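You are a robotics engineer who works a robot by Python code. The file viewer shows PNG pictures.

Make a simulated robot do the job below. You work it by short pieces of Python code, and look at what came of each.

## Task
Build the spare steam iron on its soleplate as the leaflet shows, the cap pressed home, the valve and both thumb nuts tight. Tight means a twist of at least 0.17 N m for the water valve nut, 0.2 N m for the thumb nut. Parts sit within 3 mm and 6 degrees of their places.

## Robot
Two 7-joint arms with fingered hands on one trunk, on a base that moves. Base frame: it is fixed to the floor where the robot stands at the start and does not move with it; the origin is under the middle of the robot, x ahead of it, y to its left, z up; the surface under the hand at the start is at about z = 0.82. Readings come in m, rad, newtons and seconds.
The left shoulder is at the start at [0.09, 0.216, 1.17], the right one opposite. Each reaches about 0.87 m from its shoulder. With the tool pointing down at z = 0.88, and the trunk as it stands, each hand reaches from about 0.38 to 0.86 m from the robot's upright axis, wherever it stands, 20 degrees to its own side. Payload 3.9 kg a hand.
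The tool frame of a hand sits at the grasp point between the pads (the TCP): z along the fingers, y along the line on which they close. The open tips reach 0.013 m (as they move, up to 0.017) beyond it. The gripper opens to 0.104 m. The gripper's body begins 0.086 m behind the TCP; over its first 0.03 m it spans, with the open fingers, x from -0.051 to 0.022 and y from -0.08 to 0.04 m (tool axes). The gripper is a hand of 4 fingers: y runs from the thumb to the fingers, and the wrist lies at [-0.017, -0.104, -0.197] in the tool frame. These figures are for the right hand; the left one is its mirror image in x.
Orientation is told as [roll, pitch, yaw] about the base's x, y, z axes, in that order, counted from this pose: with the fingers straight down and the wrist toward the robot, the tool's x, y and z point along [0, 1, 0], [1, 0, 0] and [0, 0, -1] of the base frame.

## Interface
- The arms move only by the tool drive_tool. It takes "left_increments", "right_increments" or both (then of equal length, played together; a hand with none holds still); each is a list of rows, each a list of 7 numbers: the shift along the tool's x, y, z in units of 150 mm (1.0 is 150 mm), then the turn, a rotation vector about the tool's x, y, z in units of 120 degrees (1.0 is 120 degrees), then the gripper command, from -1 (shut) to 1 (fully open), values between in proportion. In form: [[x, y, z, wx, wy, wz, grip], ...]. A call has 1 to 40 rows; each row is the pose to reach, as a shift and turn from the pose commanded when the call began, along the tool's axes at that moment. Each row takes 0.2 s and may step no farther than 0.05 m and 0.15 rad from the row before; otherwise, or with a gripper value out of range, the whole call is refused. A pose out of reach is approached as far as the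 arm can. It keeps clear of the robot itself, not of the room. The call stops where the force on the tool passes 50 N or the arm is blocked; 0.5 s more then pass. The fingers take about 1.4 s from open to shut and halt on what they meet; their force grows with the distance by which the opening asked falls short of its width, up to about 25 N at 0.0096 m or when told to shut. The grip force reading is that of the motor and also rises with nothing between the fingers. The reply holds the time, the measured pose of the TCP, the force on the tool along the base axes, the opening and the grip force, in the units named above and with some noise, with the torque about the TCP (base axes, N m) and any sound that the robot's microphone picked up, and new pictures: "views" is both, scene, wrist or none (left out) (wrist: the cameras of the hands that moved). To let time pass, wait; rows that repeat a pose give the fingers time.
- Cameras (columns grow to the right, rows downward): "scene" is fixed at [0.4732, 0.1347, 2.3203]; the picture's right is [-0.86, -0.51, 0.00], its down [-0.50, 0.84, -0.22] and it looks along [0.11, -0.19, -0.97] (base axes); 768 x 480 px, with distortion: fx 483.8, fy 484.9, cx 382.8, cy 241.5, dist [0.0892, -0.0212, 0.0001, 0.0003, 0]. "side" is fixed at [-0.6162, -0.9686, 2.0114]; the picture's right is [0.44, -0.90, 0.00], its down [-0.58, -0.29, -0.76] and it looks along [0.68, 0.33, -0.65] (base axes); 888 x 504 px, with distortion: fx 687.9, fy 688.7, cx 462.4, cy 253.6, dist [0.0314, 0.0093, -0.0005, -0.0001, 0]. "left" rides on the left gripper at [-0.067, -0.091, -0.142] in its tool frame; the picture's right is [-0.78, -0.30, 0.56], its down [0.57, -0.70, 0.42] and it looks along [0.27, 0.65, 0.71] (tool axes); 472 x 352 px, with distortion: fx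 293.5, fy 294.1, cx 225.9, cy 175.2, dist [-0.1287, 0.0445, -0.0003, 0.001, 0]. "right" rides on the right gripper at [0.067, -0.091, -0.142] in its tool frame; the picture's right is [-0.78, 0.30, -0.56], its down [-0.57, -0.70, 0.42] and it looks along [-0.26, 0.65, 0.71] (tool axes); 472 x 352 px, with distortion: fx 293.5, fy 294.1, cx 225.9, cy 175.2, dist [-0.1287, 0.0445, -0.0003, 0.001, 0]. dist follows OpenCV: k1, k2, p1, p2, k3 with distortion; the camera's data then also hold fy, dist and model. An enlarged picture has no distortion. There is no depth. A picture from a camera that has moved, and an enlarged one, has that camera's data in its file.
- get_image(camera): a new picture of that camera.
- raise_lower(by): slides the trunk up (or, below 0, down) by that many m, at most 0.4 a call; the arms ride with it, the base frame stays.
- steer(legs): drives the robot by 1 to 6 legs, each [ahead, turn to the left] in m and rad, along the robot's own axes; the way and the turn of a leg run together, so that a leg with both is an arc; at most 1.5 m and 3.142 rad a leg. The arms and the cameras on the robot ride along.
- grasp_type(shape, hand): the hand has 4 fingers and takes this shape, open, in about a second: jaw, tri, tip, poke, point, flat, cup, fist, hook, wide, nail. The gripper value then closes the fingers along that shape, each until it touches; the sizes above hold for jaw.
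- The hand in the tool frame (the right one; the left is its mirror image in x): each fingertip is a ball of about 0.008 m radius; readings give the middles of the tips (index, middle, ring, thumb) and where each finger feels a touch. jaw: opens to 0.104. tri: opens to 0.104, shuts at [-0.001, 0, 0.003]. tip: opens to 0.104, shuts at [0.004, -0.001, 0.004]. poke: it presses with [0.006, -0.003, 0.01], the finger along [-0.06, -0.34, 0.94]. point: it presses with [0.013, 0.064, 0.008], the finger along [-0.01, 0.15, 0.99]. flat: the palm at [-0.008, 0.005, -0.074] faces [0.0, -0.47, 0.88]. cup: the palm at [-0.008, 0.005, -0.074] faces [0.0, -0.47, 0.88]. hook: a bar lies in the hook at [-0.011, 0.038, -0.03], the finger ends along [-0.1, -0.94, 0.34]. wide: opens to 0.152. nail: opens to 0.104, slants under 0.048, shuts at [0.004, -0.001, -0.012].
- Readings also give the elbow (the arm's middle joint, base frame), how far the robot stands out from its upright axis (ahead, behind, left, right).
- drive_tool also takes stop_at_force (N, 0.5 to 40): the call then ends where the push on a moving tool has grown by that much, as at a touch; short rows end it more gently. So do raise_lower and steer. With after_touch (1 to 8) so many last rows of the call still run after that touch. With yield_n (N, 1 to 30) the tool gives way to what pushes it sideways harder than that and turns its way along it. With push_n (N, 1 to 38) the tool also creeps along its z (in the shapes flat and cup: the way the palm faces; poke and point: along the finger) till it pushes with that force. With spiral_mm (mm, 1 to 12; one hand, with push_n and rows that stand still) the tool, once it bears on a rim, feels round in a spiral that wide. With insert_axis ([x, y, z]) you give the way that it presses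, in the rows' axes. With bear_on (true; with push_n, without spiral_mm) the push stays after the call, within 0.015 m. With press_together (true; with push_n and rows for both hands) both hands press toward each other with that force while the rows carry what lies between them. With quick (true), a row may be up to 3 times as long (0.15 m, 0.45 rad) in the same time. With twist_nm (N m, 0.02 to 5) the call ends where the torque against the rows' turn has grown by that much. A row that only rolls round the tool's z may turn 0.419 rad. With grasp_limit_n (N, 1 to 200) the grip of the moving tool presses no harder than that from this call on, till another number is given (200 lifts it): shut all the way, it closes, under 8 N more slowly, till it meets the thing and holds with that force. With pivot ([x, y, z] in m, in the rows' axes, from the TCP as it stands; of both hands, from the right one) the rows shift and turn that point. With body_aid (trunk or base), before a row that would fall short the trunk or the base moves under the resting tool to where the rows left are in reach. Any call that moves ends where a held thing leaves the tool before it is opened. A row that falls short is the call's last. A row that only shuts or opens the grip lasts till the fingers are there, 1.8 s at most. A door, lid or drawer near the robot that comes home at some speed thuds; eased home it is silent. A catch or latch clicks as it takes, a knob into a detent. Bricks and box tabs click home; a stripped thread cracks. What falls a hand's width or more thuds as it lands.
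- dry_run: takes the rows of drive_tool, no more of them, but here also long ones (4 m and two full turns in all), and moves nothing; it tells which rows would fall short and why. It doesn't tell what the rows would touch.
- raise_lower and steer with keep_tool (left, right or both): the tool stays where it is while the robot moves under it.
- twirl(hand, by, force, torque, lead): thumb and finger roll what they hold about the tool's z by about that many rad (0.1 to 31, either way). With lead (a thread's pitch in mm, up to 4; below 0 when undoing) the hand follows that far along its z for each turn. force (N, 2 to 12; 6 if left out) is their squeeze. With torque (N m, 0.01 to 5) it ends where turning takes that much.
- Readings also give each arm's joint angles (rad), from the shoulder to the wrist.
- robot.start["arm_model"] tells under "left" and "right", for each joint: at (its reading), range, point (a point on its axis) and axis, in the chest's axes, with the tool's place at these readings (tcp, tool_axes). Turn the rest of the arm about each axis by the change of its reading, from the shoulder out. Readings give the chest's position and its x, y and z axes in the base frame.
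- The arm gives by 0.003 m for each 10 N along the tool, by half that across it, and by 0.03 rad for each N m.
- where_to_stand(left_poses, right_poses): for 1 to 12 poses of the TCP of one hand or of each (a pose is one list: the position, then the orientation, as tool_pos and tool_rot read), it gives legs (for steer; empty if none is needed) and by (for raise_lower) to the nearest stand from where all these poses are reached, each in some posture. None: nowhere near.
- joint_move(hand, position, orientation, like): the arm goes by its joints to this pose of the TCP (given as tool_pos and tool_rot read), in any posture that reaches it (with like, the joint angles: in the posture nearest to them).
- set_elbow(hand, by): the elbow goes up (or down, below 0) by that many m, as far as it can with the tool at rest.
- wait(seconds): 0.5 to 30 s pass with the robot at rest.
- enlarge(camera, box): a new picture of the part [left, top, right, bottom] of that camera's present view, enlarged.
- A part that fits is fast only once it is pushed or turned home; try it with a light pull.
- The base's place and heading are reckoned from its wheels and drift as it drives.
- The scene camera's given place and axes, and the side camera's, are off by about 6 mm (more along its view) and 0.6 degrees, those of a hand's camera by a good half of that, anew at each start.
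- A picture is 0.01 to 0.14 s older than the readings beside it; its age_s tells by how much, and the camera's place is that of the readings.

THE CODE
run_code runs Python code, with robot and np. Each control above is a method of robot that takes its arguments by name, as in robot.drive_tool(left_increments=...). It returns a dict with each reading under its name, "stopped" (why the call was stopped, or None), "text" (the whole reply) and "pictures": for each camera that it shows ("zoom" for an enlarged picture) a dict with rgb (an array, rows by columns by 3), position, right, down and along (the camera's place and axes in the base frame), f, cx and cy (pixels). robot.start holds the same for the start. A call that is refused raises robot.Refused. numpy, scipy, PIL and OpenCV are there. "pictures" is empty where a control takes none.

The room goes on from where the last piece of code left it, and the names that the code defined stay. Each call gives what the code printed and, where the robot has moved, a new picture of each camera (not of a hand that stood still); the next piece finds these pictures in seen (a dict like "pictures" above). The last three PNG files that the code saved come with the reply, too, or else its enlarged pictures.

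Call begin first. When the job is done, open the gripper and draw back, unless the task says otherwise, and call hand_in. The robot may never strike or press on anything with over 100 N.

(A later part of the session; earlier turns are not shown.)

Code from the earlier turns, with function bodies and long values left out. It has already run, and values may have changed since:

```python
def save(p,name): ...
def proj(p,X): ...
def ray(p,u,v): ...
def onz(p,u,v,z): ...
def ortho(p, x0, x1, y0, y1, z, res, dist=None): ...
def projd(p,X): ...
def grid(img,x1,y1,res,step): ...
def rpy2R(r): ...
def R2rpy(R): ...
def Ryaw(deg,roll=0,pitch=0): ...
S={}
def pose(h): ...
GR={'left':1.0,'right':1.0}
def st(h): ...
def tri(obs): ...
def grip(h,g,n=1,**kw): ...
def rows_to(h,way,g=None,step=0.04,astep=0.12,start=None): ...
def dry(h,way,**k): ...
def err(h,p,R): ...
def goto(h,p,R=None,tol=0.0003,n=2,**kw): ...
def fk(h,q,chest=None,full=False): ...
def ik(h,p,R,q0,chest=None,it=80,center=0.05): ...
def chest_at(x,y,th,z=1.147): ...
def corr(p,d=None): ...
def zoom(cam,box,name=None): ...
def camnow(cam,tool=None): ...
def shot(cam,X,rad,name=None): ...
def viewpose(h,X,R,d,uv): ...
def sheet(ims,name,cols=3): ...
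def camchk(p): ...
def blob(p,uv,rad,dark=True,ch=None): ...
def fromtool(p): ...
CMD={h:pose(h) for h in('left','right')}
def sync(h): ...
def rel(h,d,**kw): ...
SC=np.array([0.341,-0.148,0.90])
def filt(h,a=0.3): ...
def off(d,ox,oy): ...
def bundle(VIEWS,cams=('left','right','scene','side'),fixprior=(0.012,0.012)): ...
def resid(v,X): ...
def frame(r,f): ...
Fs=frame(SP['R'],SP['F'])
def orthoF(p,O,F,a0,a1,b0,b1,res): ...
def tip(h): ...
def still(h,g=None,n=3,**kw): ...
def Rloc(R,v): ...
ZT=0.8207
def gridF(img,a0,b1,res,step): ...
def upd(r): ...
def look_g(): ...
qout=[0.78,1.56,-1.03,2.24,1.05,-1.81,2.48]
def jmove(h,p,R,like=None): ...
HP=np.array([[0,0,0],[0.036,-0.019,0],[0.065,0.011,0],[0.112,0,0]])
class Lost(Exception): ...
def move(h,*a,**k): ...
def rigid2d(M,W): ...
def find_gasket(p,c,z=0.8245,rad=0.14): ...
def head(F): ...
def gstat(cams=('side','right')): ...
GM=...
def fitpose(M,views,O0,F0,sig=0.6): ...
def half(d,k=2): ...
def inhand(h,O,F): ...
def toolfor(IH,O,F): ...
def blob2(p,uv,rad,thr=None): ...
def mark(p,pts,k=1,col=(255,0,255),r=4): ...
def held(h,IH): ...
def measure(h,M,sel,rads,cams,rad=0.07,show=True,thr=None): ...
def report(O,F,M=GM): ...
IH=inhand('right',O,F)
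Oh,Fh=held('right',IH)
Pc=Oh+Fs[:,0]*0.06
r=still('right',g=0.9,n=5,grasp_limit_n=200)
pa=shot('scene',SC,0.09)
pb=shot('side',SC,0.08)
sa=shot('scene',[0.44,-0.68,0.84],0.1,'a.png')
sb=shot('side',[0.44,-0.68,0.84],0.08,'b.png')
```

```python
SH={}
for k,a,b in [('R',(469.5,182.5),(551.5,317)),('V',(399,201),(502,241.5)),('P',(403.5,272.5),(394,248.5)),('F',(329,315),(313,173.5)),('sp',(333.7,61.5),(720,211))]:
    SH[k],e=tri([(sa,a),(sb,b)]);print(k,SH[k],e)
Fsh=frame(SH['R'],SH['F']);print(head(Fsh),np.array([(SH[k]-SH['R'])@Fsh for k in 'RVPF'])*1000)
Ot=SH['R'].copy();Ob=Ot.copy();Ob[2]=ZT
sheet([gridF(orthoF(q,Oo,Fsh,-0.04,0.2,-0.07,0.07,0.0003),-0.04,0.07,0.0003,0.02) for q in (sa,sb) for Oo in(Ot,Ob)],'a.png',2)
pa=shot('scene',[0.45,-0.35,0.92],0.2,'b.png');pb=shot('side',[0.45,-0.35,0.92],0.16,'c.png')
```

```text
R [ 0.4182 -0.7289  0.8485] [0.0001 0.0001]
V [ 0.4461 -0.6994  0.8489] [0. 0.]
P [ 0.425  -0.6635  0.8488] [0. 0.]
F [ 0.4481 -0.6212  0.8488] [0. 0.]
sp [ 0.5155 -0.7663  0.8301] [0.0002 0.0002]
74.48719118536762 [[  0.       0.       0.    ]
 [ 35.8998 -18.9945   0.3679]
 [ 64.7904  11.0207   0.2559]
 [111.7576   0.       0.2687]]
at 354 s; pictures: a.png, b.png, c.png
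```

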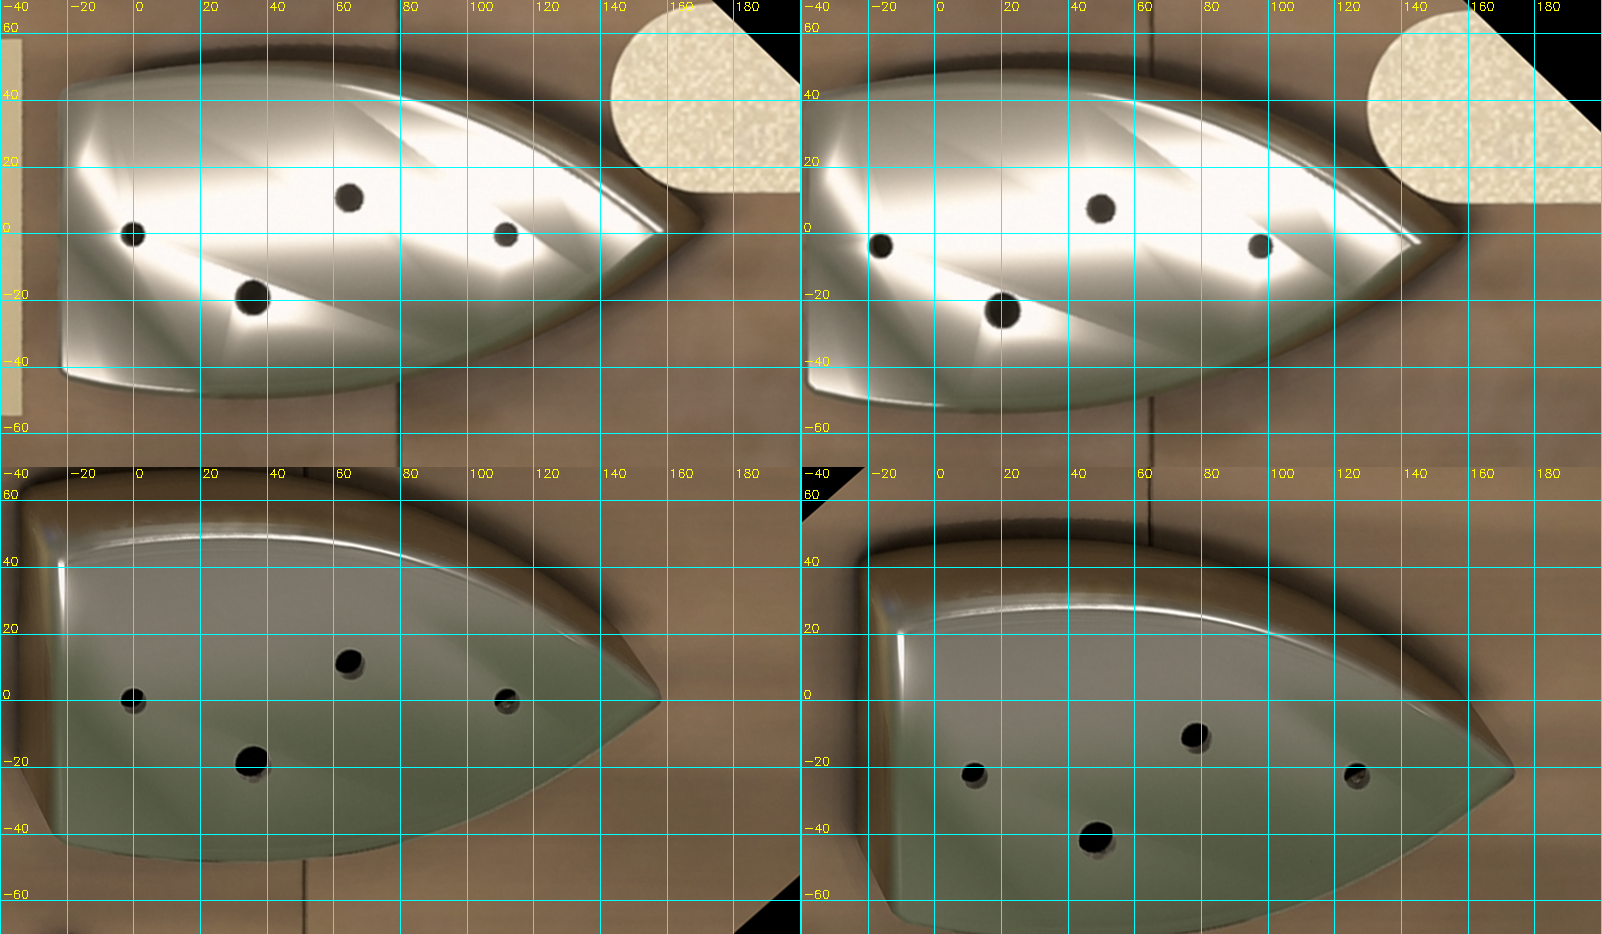

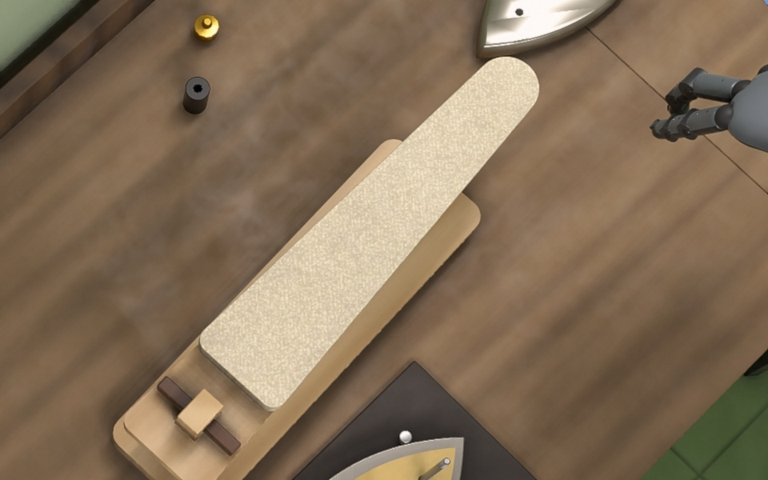

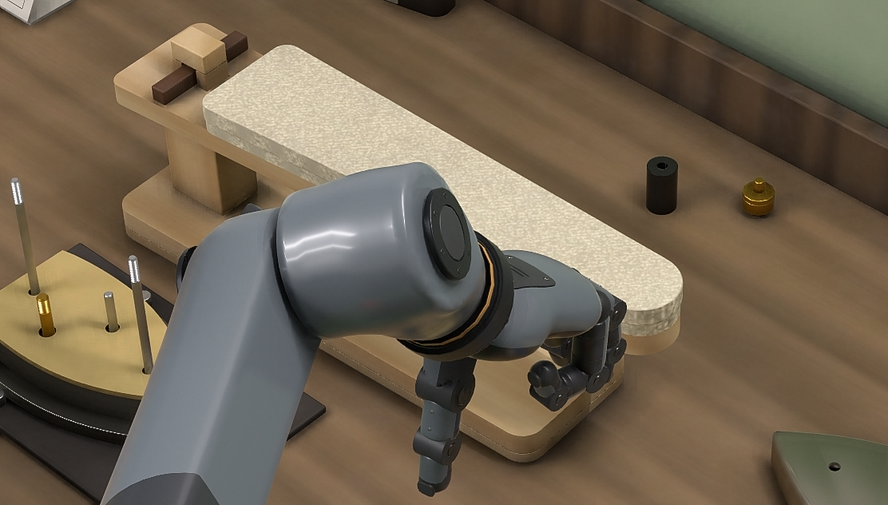

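```python
print(tri([(pa,(203,338)),(pb,(287,47))]),tri([(pa,(272,408)),(pb,(207,96))]));print(onz(pa,530,64,0.945),onz(pa,415,362,0.83), onz(pa,480,215,0.84))
for a in (0.042,):
  P=SH['R']+Fsh[:,0]*a;P[2]=0.838
  for yaw in(-15.5,164.5):
    for c in (None,chest_at(-0.145,0,-0.252,1.12),chest_at(-0.145,0,-0.252,1.05),chest_at(-0.05,-0.025,-0.252,1.15)):
        q,e,m=ik('right',P,Ryaw(yaw),S['right_joint angles'],c);print(yaw,round(e,4),round(m,2),q.round(2),fk('right',q,c,full=True)[2][3])
upd(robot.grasp_type(shape='wide',hand='right'));GR['right']=1
for g in(1,0.8,0.6,0.4,0.3,0.2,1): still('right',g=g,n=3);print(g,S['right_grip_width'],S['right_fingertips'])
```

```text
(array([ 0.5362, -0.1874,  0.9706]), array([0.0003, 0.0003])) (array([ 0.4639, -0.1677,  0.9726]), array([0.0021, 0.0021]))
[ 0.4205 -0.535   0.945 ] [ 0.3754 -0.2965  0.83  ] [ 0.3895 -0.4388  0.84  ]
-15.5 0.0202 0.57 [ 0.94  0.87 -0.99  0.61  1.54 -0.64 -0.2 ] [ 0.049  -0.4541  1.1404]
-15.5 0.0 0.69 [ 0.91  0.88 -0.48  0.73  1.12 -0.96 -0.16] [ 0.0449 -0.4624  1.0459]
-15.5 0.0 0.8 [ 0.97  0.98 -0.52  0.84  1.16 -1.07 -0.09] [ 0.0362 -0.4763  1.003 ]
-15.5 0.0 1.12 [ 0.42  1.22 -0.46  1.39  1.19 -0.84  0.16] [ 0.0028 -0.5361  1.0672]
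164.5 0.1982 0.0 [ 1.28  0.58 -1.39  0.19  1.54 -1.85 -3.  ] [ 0.1332 -0.3747  1.1809]
164.5 0.1919 0.0 [ 1.41  0.62 -1.41  0.16  1.53 -1.97 -3.  ] [ 0.1416 -0.374   1.1169]
164.5 0.1882 0.0 [ 1.5   0.65 -1.42  0.14  1.53 -1.99 -3.  ] [ 0.1431 -0.3727  1.0746]
164.5 0.114 0.0 [ 1.26  0.73 -1.35  0.35  1.57 -1.94 -3.  ] [ 0.2088 -0.4348  1.117 ]
1 0.15 [[0.0152, 0.0825, -0.0146], [-0.0108, 0.0845, -0.0132], [-0.0373, 0.0828, -0.017], [-0.0004, -0.0832, -0.0138]]
0.8 0.1361 [[0.0139, 0.0746, -0.0084], [-0.0106, 0.0759, -0.0072], [-0.0361, 0.0758, -0.0112], [-0.0004, -0.0779, -0.0084]]
0.6 0.1211 [[0.0134, 0.0679, -0.0017], [-0.0115, 0.0684, -0.0008], [-0.0367, 0.0678, -0.0046], [0.0013, -0.0681, -0.0047]]
0.4 0.1054 [[0.0119, 0.0601, 0.0019], [-0.0113, 0.0612, 0.0032], [-0.0348, 0.06, 0.0002], [0.0002, -0.0614, 0.0005]]
0.3 0.0931 [[0.0111, 0.0562, 0.003], [-0.0107, 0.0579, 0.0038], [-0.0345, 0.0563, -0.0002], [-0.0008, -0.0582, 0.002]]
0.2 0.0904 [[0.0127, 0.053, 0.0049], [-0.0113, 0.0537, 0.0038], [-0.0336, 0.0545, -0.0002], [-0.0001, -0.0552, 0.0032]]
1 0.1522 [[0.0145, 0.0828, -0.0152], [-0.0113, 0.0837, -0.0121], [-0.0372, 0.0839, -0.0162], [-0.0002, -0.0842, -0.0141]]
at 365 s; pictures: scene, right, side
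```

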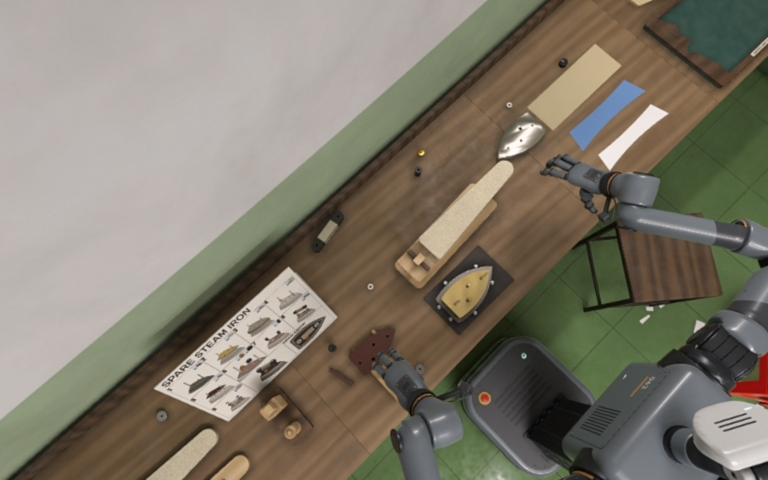

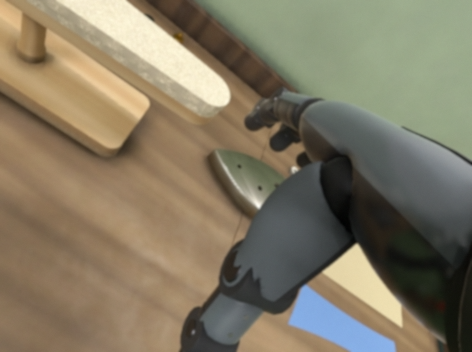

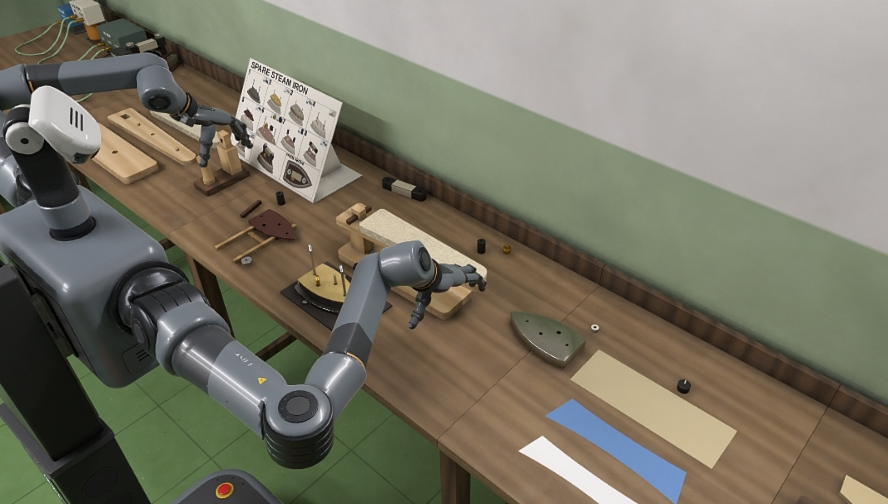

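```python
def lift(by,**kw):
    r=upd(robot.raise_lower(by=by,**kw))
    if r['stopped']:print('STOPPED',r['stopped'])
    for h in CMD:
        if kw.get('keep_tool') not in (h,'both'): CMD[h]=(CMD[h][0]+[0,0,by],CMD[h][1])
        filt(h,0.5)
    return r
move('right',[0.25,-0.64,1.06],Ryaw(-15.5),g=0.65)
lift(-0.11);st('right');print(S['chest position'],CMD['right'][0])
P=SH['R']+Fsh[:,0]*0.048;P[2]=0.838;R=Ryaw(head(Fsh)-90)
move('right',P+[0,0,0.04],R,via=[(P+[-0.03,-0.01,0.09],R)],hold=2,check=True);filt('right');st('right');print(S['right_joint angles'],S['chest position'])
p=shot('right',P,0.09);save(mark(p,proj(p,np.array([SH[k] for k in 'RVPF'])),2),'a.png')
```

```text
right pos [ 0.2498 -0.6419  0.9506] rpy [  0.34   0.4  -15.47] F [-0.2, 0.7, 0.2] T [0.02, 0.01, 0.0] w 0.1251 gf 0.0 stop None
[-0.1452, 0.0003, 1.117] [ 0.2499 -0.641   0.9503]
right pos [ 0.4318 -0.6838  0.8749] rpy [  0.     0.23 -15.64] F [-0.8, 0.8, 0.1] T [0.02, -0.01, 0.0] w 0.1251 gf 0.1 stop None
[0.949, 0.942, -0.541, 0.812, 1.157, -1.016, -0.093] [-0.1453, 0.0, 1.117]
at 371 s; pictures: scene, right, left, side, a.png
```

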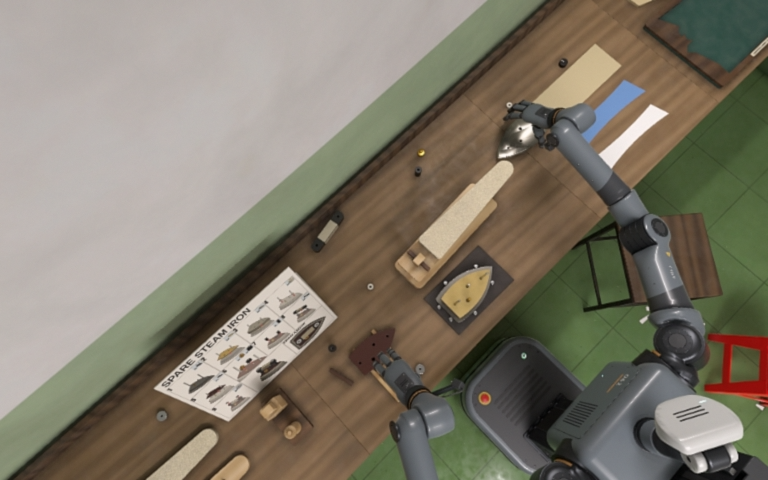

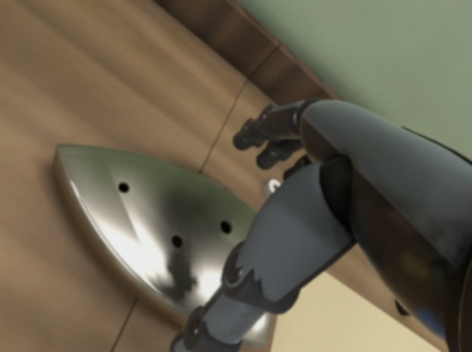

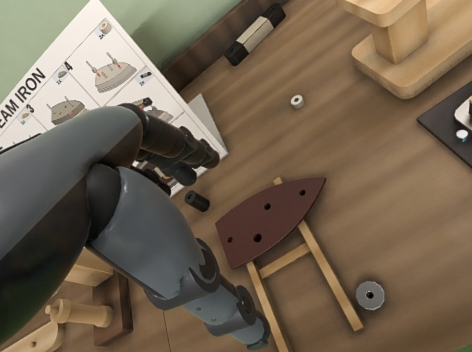

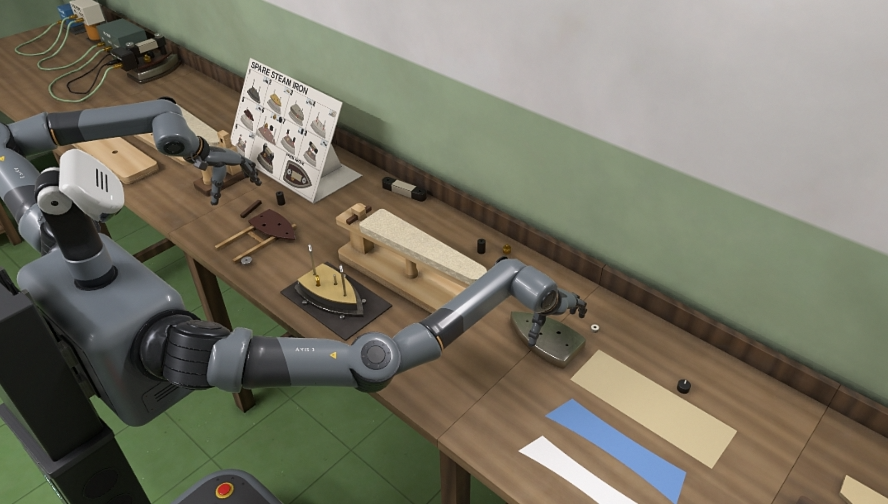

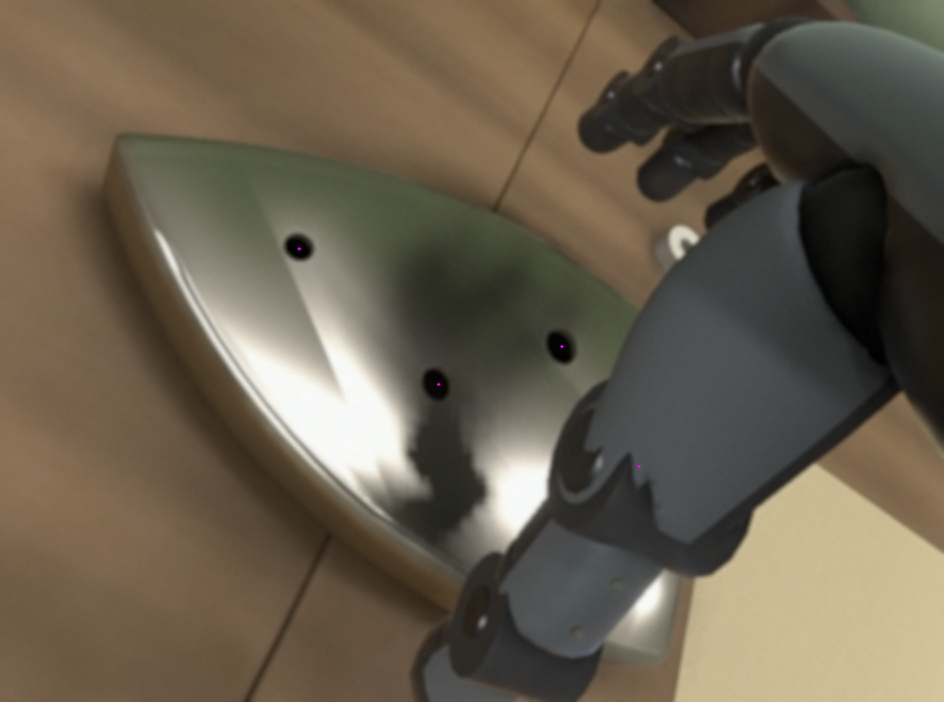

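```python
move('right',P,R,step=0.004,stop_at_force=3);st('right');tip('right')
still('right',g=-1,n=8,grasp_limit_n=7);still('right',g=-1,n=5,grasp_limit_n=16);st('right');tip('right')
rel('right',[0,0,0.02],step=0.003,hold=4);st('right');tip('right')
print(robot.wait(seconds=1)['right_mean force'])
sheet([shot('right',P,0.09),shot('side',P+[0,0,0.02],0.08)],'a.png',2)
```

```text
right pos [ 0.4333 -0.6818  0.8366] rpy [  0.     0.23 -15.53] F [-0.4, 0.1, 0.1] T [0.03, -0.01, -0.02] w 0.1251 gf 0.1 stop None
 tips [[0.0128, 0.0701, -0.0042], [-0.011, 0.0712, -0.0023], [-0.0364, 0.0702, -0.0061], [-0.0005, -0.0711, -0.0044]] touch None
right pos [ 0.4326 -0.683   0.8398] rpy [  0.06  -0.11 -15.58] F [-1.2, 0.3, 4.0] T [-0.02, -0.18, 0.03] w 0.0914 gf 16.4 stop None
 tips [[0.0123, 0.056, 0.0032], [-0.0109, 0.0548, 0.0042], [-0.0341, 0.0558, 0.0005], [0.0005, -0.0561, 0.002]] touch [[0.0114, 0.0479, -0.0085], [-0.0108, 0.05, 0.004], [-0.034, 0.0497, 0.001], [0.0, -0.0493, -0.0085]]
right pos [ 0.4314 -0.6854  0.8561] rpy [ -0.06   0.17 -15.53] F [0.3, 0.3, -1.0] T [-0.01, -0.02, 0.0] w 0.0909 gf 15.8 stop None
 tips [[0.012, 0.0544, 0.0029], [-0.0109, 0.0548, 0.0042], [-0.0341, 0.0558, 0.0005], [0.0005, -0.0561, 0.002]] touch [[0.0115, 0.0478, -0.0072], [-0.0108, 0.0499, 0.0036], [-0.034, 0.0502, 0.0014], [0.0002, -0.0489, -0.0091]]
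[-0.13, 0.02, -1.52]
at 381 s; pictures: scene, right, side, a.png
```

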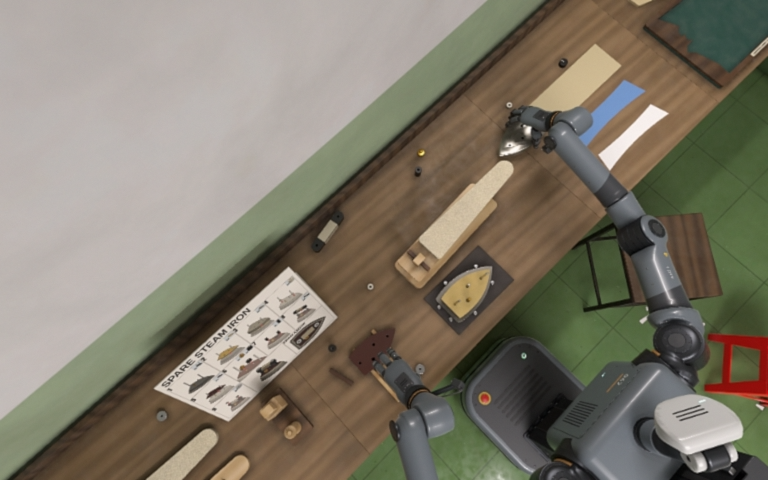

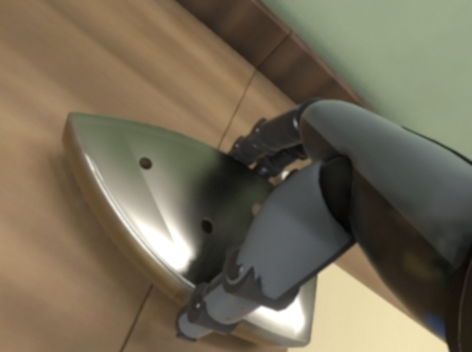

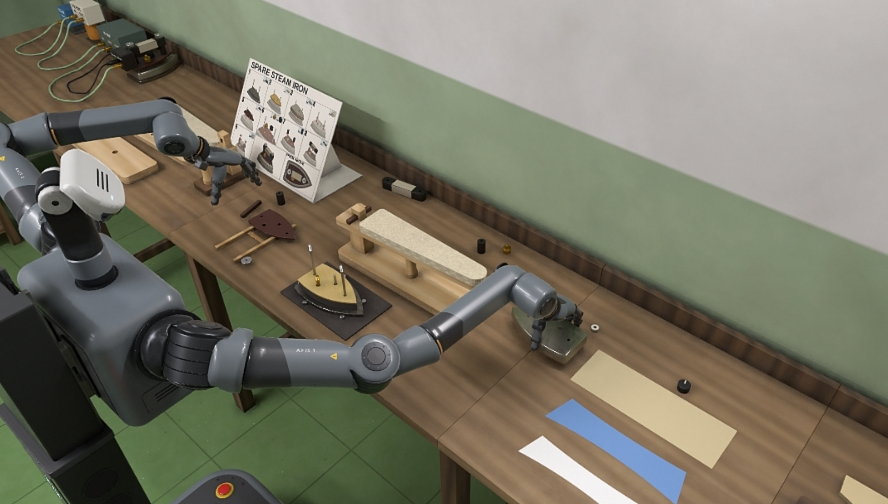

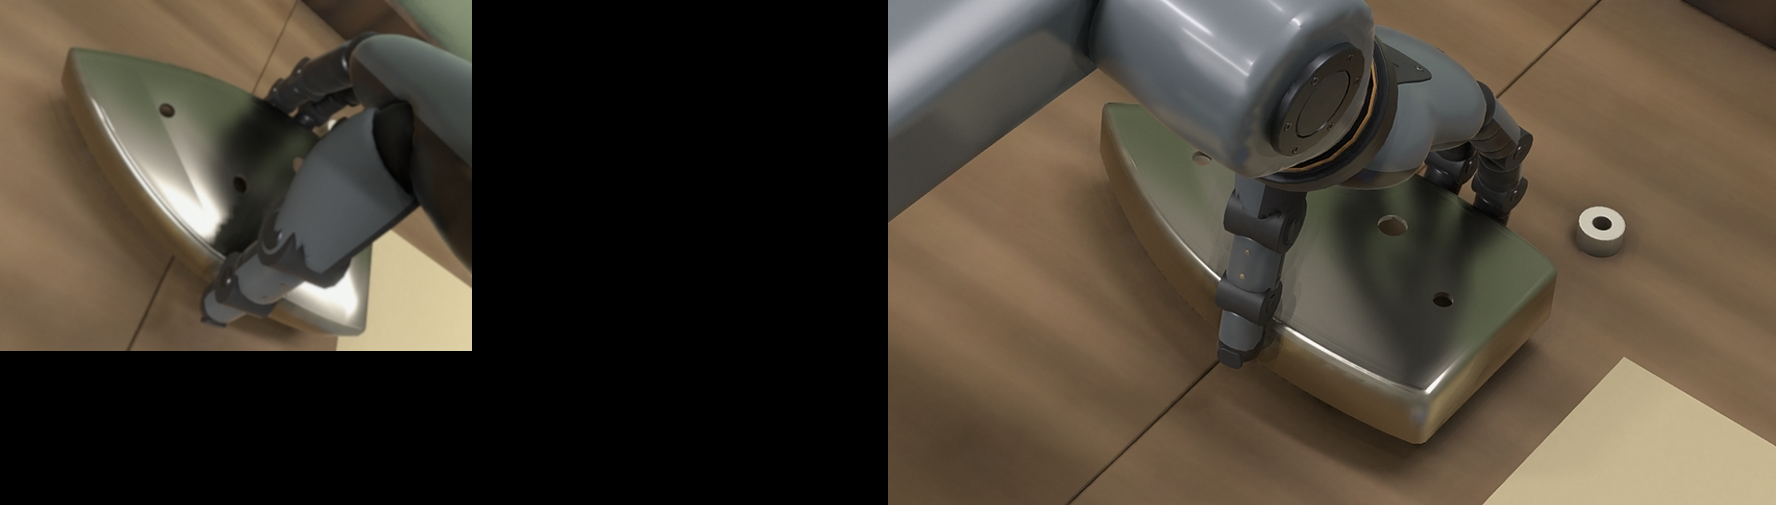

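```python
move('right',[0.30,-0.65,0.87],Ryaw(-15.5),step=0.015,check=True)
move('right',[0.25,-0.55,0.86],Ryaw(74.5),step=0.015,astep=0.09,check=True)
move('right',[0.25,-0.55,0.834],step=0.002,stop_at_force=3.5);st('right')
still('right',g=0.65,n=4);rel('right',[0,0,0.06],step=0.01)
lift(0.11)
move('right',[0.24,-0.56,1.0],Ryaw(-15),check=True)
move('right',[0.25,-0.55,0.93],Ryaw(-105.5),hold=2,check=True);filt('right');print(S['right_joint angles'],S['right_elbow'])
p=shot('right',[0.25,-0.55,0.85],0.09);save(mark(p,[],2),'a.png')
```

```text
STOPPED stopped in row 18 (right hand): the held thing left the tool; the commanded pose is now the measured one
Traceback (most recent call last):
  File "code55", line 3, in <module>
    move('right',[0.25,-0.55,0.86],Ryaw(74.5),step=0.015,astep=0.09,check=True)
    ~~~~^^^^^^^^^^^^^^^^^^^^^^^^^^^^^^^^^^^^^^^^^^^^^^^^^^^^^^^^^^^^^^^^^^^^^^^
  File "code35", line 6, in move
    if r['stopped'] and 'stop_at_force' not in k and 'twist_nm' not in k and 'spiral_mm' not in k: raise Lost(r['stopped'])
                                                                                                   ^^^^^^^^^^^^^^^^^^^^^^^^
Lost: stopped in row 18 (right hand): the held thing left the tool; the commanded pose is now the measured one
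at 387 s; pictures: scene, right, side
```

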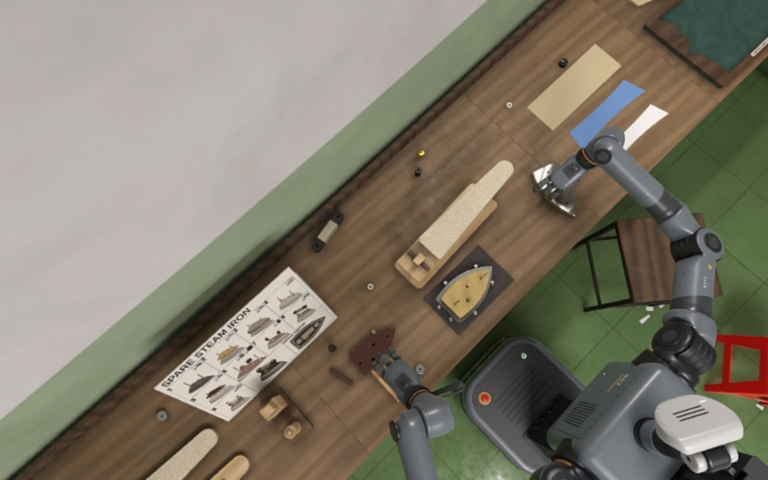

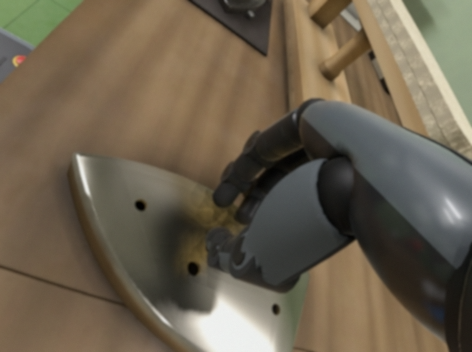

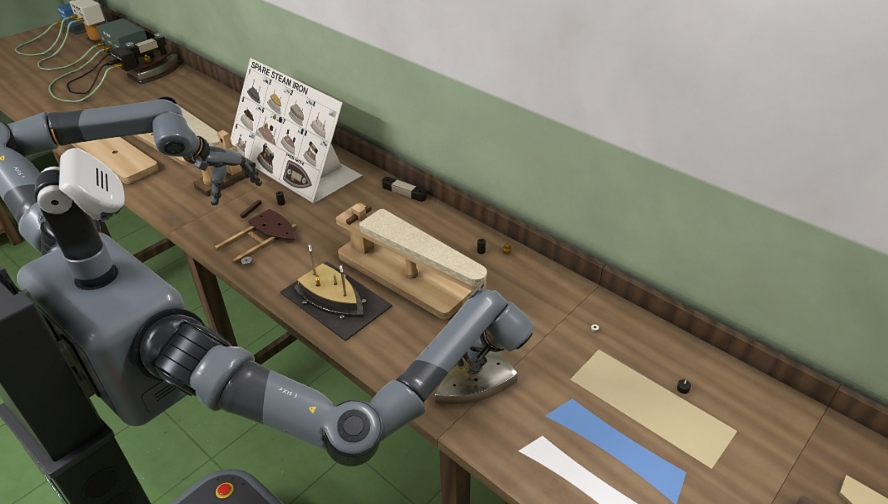

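```python
st('right');print(S['text'][-400:])
rel('right',[0,0,0.06],step=0.01)
still('right',g=0.65,n=3,grasp_limit_n=200)
lift(0.11)
move('right',[0.20,-0.66,1.0],Ryaw(-15),check=True,hold=2);filt('right')
sa=shot('scene',[0.24,-0.55,0.84],0.1,'a.png');sb=shot('side',[0.24,-0.55,0.84],0.09,'b.png')
```

```text
right pos [ 0.2562 -0.565   0.8624] rpy [-0.29  0.46 63.43] F [0.8, -0.8, 1.2] T [-0.01, 0.03, 0.01] w 0.0526 gf 15.1 stop stopped in row 18 (right hand): the held thing left the tool; the commanded pose is now the measured one
he tool's z of: [3.84, -1.92]
trunk travel left (down, up): [-0.572, 0.368]
robot x, y, heading: [-0.1418, -0.001, -0.254]
stands out: [0.591, 0.235, 0.569, 0.595]
chest position: [-0.1454, -0.0012, 1.1193]
chest axes: [[0.967, -0.2546, 0.0003], [0.2546, 0.967, 0.0003], [-0.0003, -0.0002, 1.0]]
stopped in row 18 (right hand): the held thing left the tool; the commanded pose is now the measured one
at 396 s; pictures: scene, right, left, side, a.png, b.png
```

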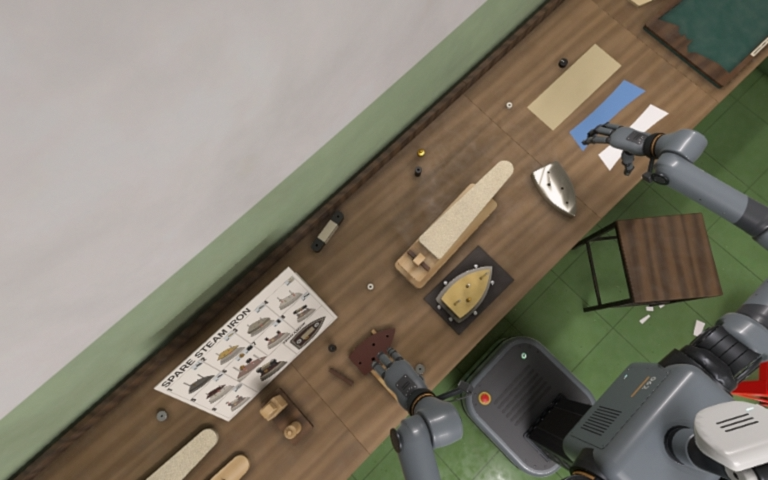

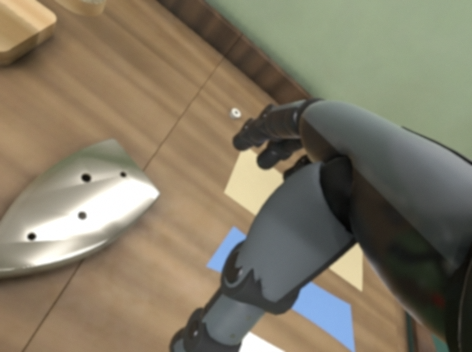

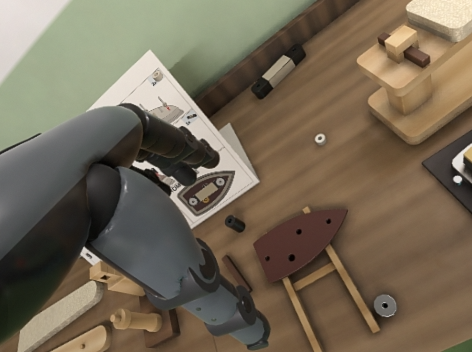

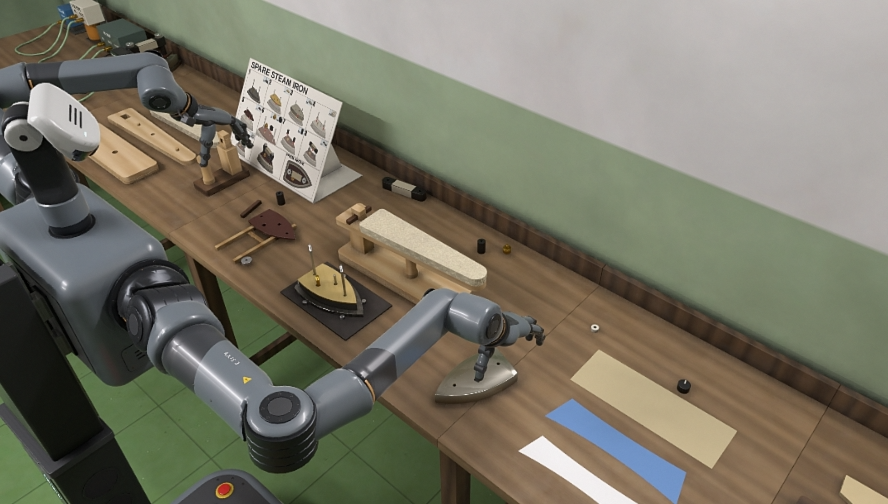

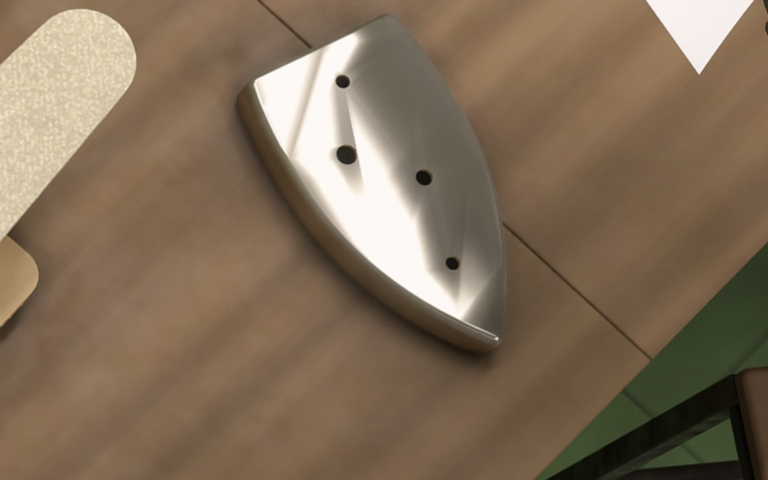

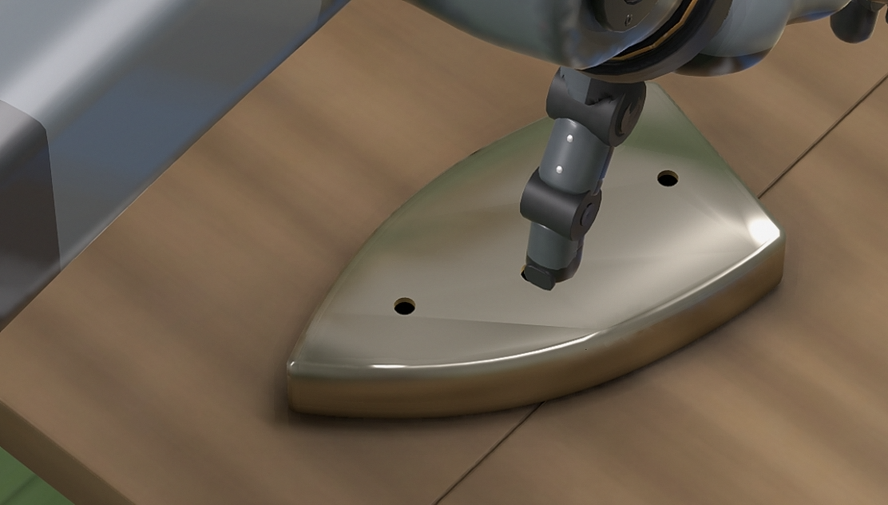

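```python
SH={}
for k,a,b in [('R',(342.5,81),(667.5,178)),('F',(452.5,263),(404.5,306))]:
    SH[k],e=tri([(sa,a),(sb,b)]);print(k,SH[k],e)
Fsh=frame(SH['R'],SH['F']);print(head(Fsh))
P=SH['R']+Fsh[:,0]*0.040;P[2]=0.8355;R=Ryaw(head(Fsh)-270)
for dz in(0,0.08):
    q,e,m=ik('right',P+[0,0,dz],R,qout);print(round(e,4),round(m,2),q.round(2),fk('right',q,full=True)[2][3])
move('right',P+[0,0,0.045],R,via=[(P+[-0.01,0,0.12],Ryaw(-80))],hold=2,check=True);filt('right');print(S['right_joint angles'],S['right_elbow'])
move('right',P,R,step=0.004,stop_at_force=3);st('right')
still('right',g=-1,n=8,grasp_limit_n=7);st('right');tip('right');still('right',g=-1,n=5,grasp_limit_n=200);st('right');tip('right')
rel('right',[0,0,0.007],step=0.002,hold=2);st('right');tip('right')
ims=[]
for i in range(4):
    ims.append(zoom('right',[60,110,360,335]));upd(robot.wait(seconds=3));st('right');tip('right')
sheet(ims,'a.png',2)
```

```text
R [ 0.3008 -0.6116  0.849 ] [0.0001 0.0001]
F [ 0.2066 -0.5509  0.8488] [0. 0.]
147.19921270939943
0.0 0.24 [ 0.6   0.99 -0.87  1.43  0.71 -1.77  2.37] [-0.0328 -0.4809  1.1085]
0.0 0.24 [ 0.89  1.26 -1.17  1.62  1.04 -1.76  2.47] [-0.0313 -0.5095  1.199 ]
[0.515, 0.922, -0.599, 1.497, 0.555, -1.937, 2.236] [-0.0399, -0.4743, 1.0821]
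right pos [ 0.2663 -0.5902  0.8351] rpy [  -0.17    0.34 -122.61] F [-0.2, -0.5, -0.2] T [0.0, -0.03, 0.01] w 0.1245 gf 0.1 stop None
right pos [ 0.2664 -0.5896  0.8375] rpy [  -0.06    0.34 -122.5 ] F [0.2, 0.7, 2.5] T [0.0, 0.01, 0.04] w 0.1001 gf 6.9 stop None
 tips [[0.0114, 0.0574, 0.0027], [-0.0107, 0.0506, 0.0038], [-0.0337, 0.0491, 0.0002], [0.0007, -0.0607, 0.0003]] touch [[0.0123, 0.0468, -0.0124], [-0.0101, 0.0458, 0.0038], [-0.0329, 0.0429, -0.0004], [0.0011, -0.0545, -0.0106]]
right pos [ 0.2679 -0.5894  0.8382] rpy [   0.17    0.29 -122.67] F [1.4, 1.0, 4.8] T [0.22, -0.24, 0.01] w 0.0913 gf 25.0 stop None
 tips [[0.0114, 0.0574, 0.0027], [-0.0107, 0.0506, 0.0038], [-0.0344, 0.048, 0.001], [-0.0001, -0.0613, 0.0011]] touch [[0.0128, 0.0463, -0.0104], [-0.0106, 0.0456, 0.0037], [-0.0325, 0.0427, 0.0008], [0.0016, -0.0534, -0.0105]]
right pos [ 0.2661 -0.59    0.842 ] rpy [   0.06    0.   -122.56] F [0.4, 0.4, 0.0] T [0.02, -0.04, 0.03] w 0.0897 gf 24.9 stop None
 tips [[0.0126, 0.0544, 0.0044], [-0.0107, 0.0506, 0.0038], [-0.0337, 0.0482, -0.0001], [-0.0001, -0.0613, 0.0011]] touch [[0.012, 0.0465, -0.0108], [-0.0112, 0.0461, 0.0042], [-0.0329, 0.0431, 0.0014], [0.0002, -0.0538, -0.0072]]
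right pos [ 0.2672 -0.5901  0.8419] rpy [   0.17   -0.06 -122.61] F [0.4, -0.3, 1.6] T [-0.05, -0.08, -0.01] w 0.09 gf 24.6 stop None
 tips [[0.0126, 0.0544, 0.0044], [-0.011, 0.0502, 0.0046], [-0.034, 0.0467, 0.0012], [0.0006, -0.0608, 0.0013]] touch [[0.0121, 0.0458, -0.0066], [-0.0097, 0.0446, 0.0037], [-0.0334, 0.0421, 0.0009], [0.0009, -0.0538, -0.0058]]
right pos [ 0.2676 -0.5908  0.8428] rpy [   0.11   -0.57 -122.73] F [-0.5, -2.0, 3.6] T [-0.16, -0.05, -0.05] w 0.0906 gf 25.6 stop None
 tips [[0.0126, 0.0544, 0.0044], [-0.0109, 0.0487, 0.0044], [-0.0346, 0.0467, 0.0014], [0.0006, -0.0608, 0.0013]] touch [[0.0124, 0.0445, -0.0037], [-0.0098, 0.0444, 0.0061], [-0.0341, 0.0411, 0.0], [0.001, -0.0557, -0.0058]]
right pos [ 0.2677 -0.5904  0.8427] rpy [  -0.17   -0.34 -122.67] F [0.2, -0.2, 2.9] T [-0.1, 0.07, -0.01] w 0.0907 gf 25.1 stop None
 tips [[0.012, 0.0527, 0.0046], [-0.0116, 0.0497, 0.0055], [-0.0346, 0.0467, 0.0014], [0.0006, -0.0608, 0.0013]] touch [[0.0125, 0.0447, -0.0039], [-0.0098, 0.044, 0.0054], [-0.033, 0.0409, 0.0012], [0.0006, -0.0544, -0.0048]]
right pos [ 0.2677 -0.5904  0.8428] rpy [   0.     -0.4  -122.61] F [0.4, 0.2, 3.6] T [-0.13, 0.02, 0.0] w 0.0908 gf 24.9 stop None
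 tips [[0.012, 0.0527, 0.0046], [-0.0116, 0.0497, 0.0055], [-0.0346, 0.0467, 0.0014], [0.0006, -0.0608, 0.0013]] touch [[0.0124, 0.0448, -0.0033], [-0.0107, 0.0438, 0.0045], [-0.033, 0.0413, -0.0001], [0.0, -0.0535, -0.0046]]
at 420 s; pictures: scene, right, side, a.png
```

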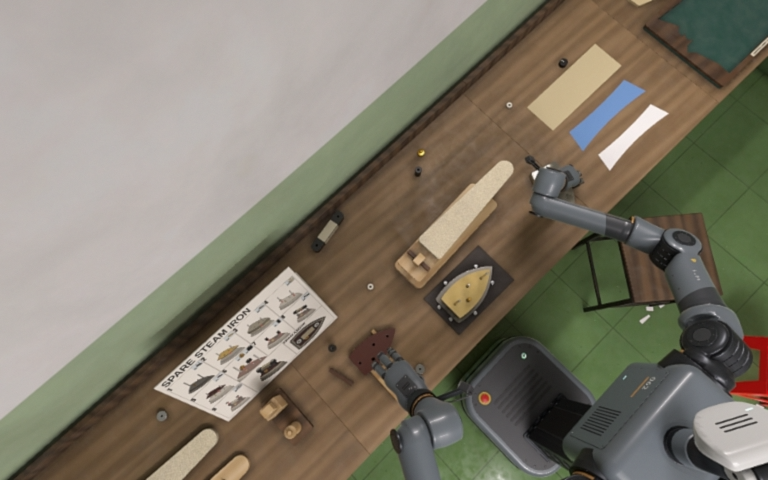

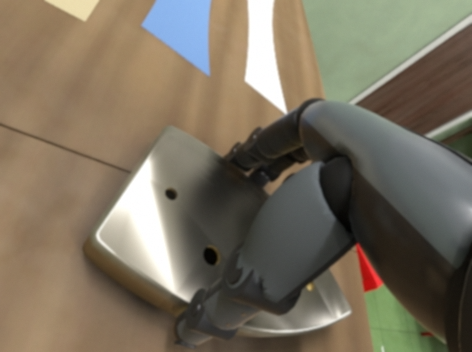

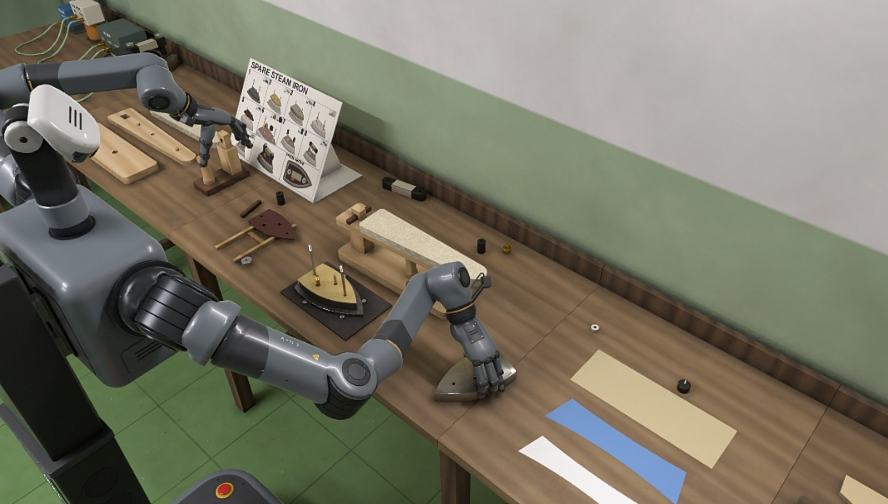

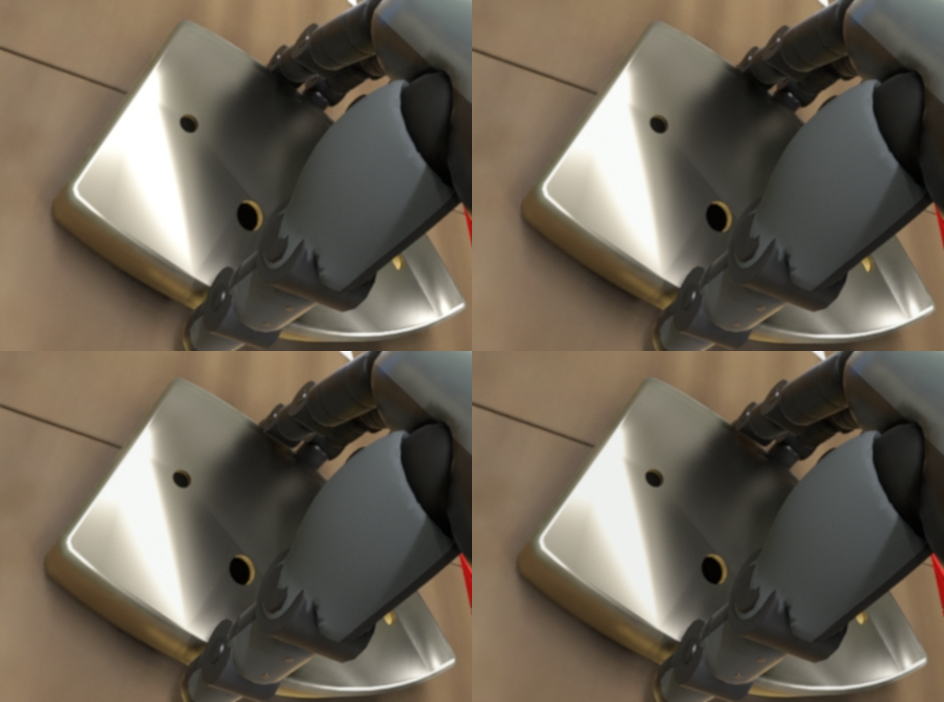

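```python
def creep(h,keyuv,n=4,dt=2,rad=16):
    out=[]
    for i in range(n):
        p=zoom(h,[110,130,270,250]);uv=blob(p,keyuv,rad);keyuv=uv;out.append(uv)
        r=upd(robot.wait(seconds=dt));print('t',S['time'],uv.round(1),'F',r[h+'_mean force'],'gf',S[h+'_finger_force'],[None if t is None else round(t[2]*1000,1) for t in S.get(h+'_touch',[])])
    return p
still('right',g=0.65,n=4)
move('right',P+[0,0,0.02],R,step=0.005,hold=2)
p=shot('right',P,0.08);Hm=np.array([GM[k] for k in 'RVPF'])@Fsh.T+SH['R'];uv=proj(p,Hm)
w=[onz(p,*blob(p,u,14),0.849) for u in uv[:2]];print((w-Hm[:2])*1000)
O_,F_,e=rigid2d(HP[:2],np.array(w));print(O_,head(F_))
P=O_+F_[:,0]*0.040;P[2]=0.8455
move('right',P,R,step=0.004)
still('right',g=0.42,n=3)
still('right',g=-1,n=8,grasp_limit_n=6);st('right');tip('right');still('right',g=-1,n=4,grasp_limit_n=10);st('right');tip('right')
rel('right',[0,0,0.008],step=0.002,hold=1);st('right');tip('right')
p=zoom('right',[110,130,270,250]);k0=proj(p,O_+[0,0,0.008]);print(k0)
p=creep('right',k0,5,2,22)
sheet([p,shot('side',P,0.06)],'a.png',2)
```

```text
code14:12: RuntimeWarning: invalid value encountered in divide
  uv=np.array([(w*xx).sum(),(w*yy).sum()])/w.sum()
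numpy/_core/fromnumeric.py:3860: RuntimeWarning: Mean of empty slice.
  return _methods._mean(a, axis=axis, dtype=dtype,
numpy/_core/_methods.py:144: RuntimeWarning: invalid value encountered in divide
  ret = ret.dtype.type(ret / rcount)
Traceback (most recent call last):
  File "code58", line 11, in <module>
    w=[onz(p,*blob(p,u,14),0.849) for u in uv[:2]];print((w-Hm[:2])*1000)
              ~~~~^^^^^^^^
  File "code14", line 11, in blob
    lab,n=ndi.label(w>0);k=lab[int(round(uv[1])),int(round(uv[0]))];w=w*(lab==k)
                                   ~~~~~^^^^^^^
ValueError: cannot convert float NaN to integer
at 424 s; pictures: scene, right, side, 397_zoom.png
```

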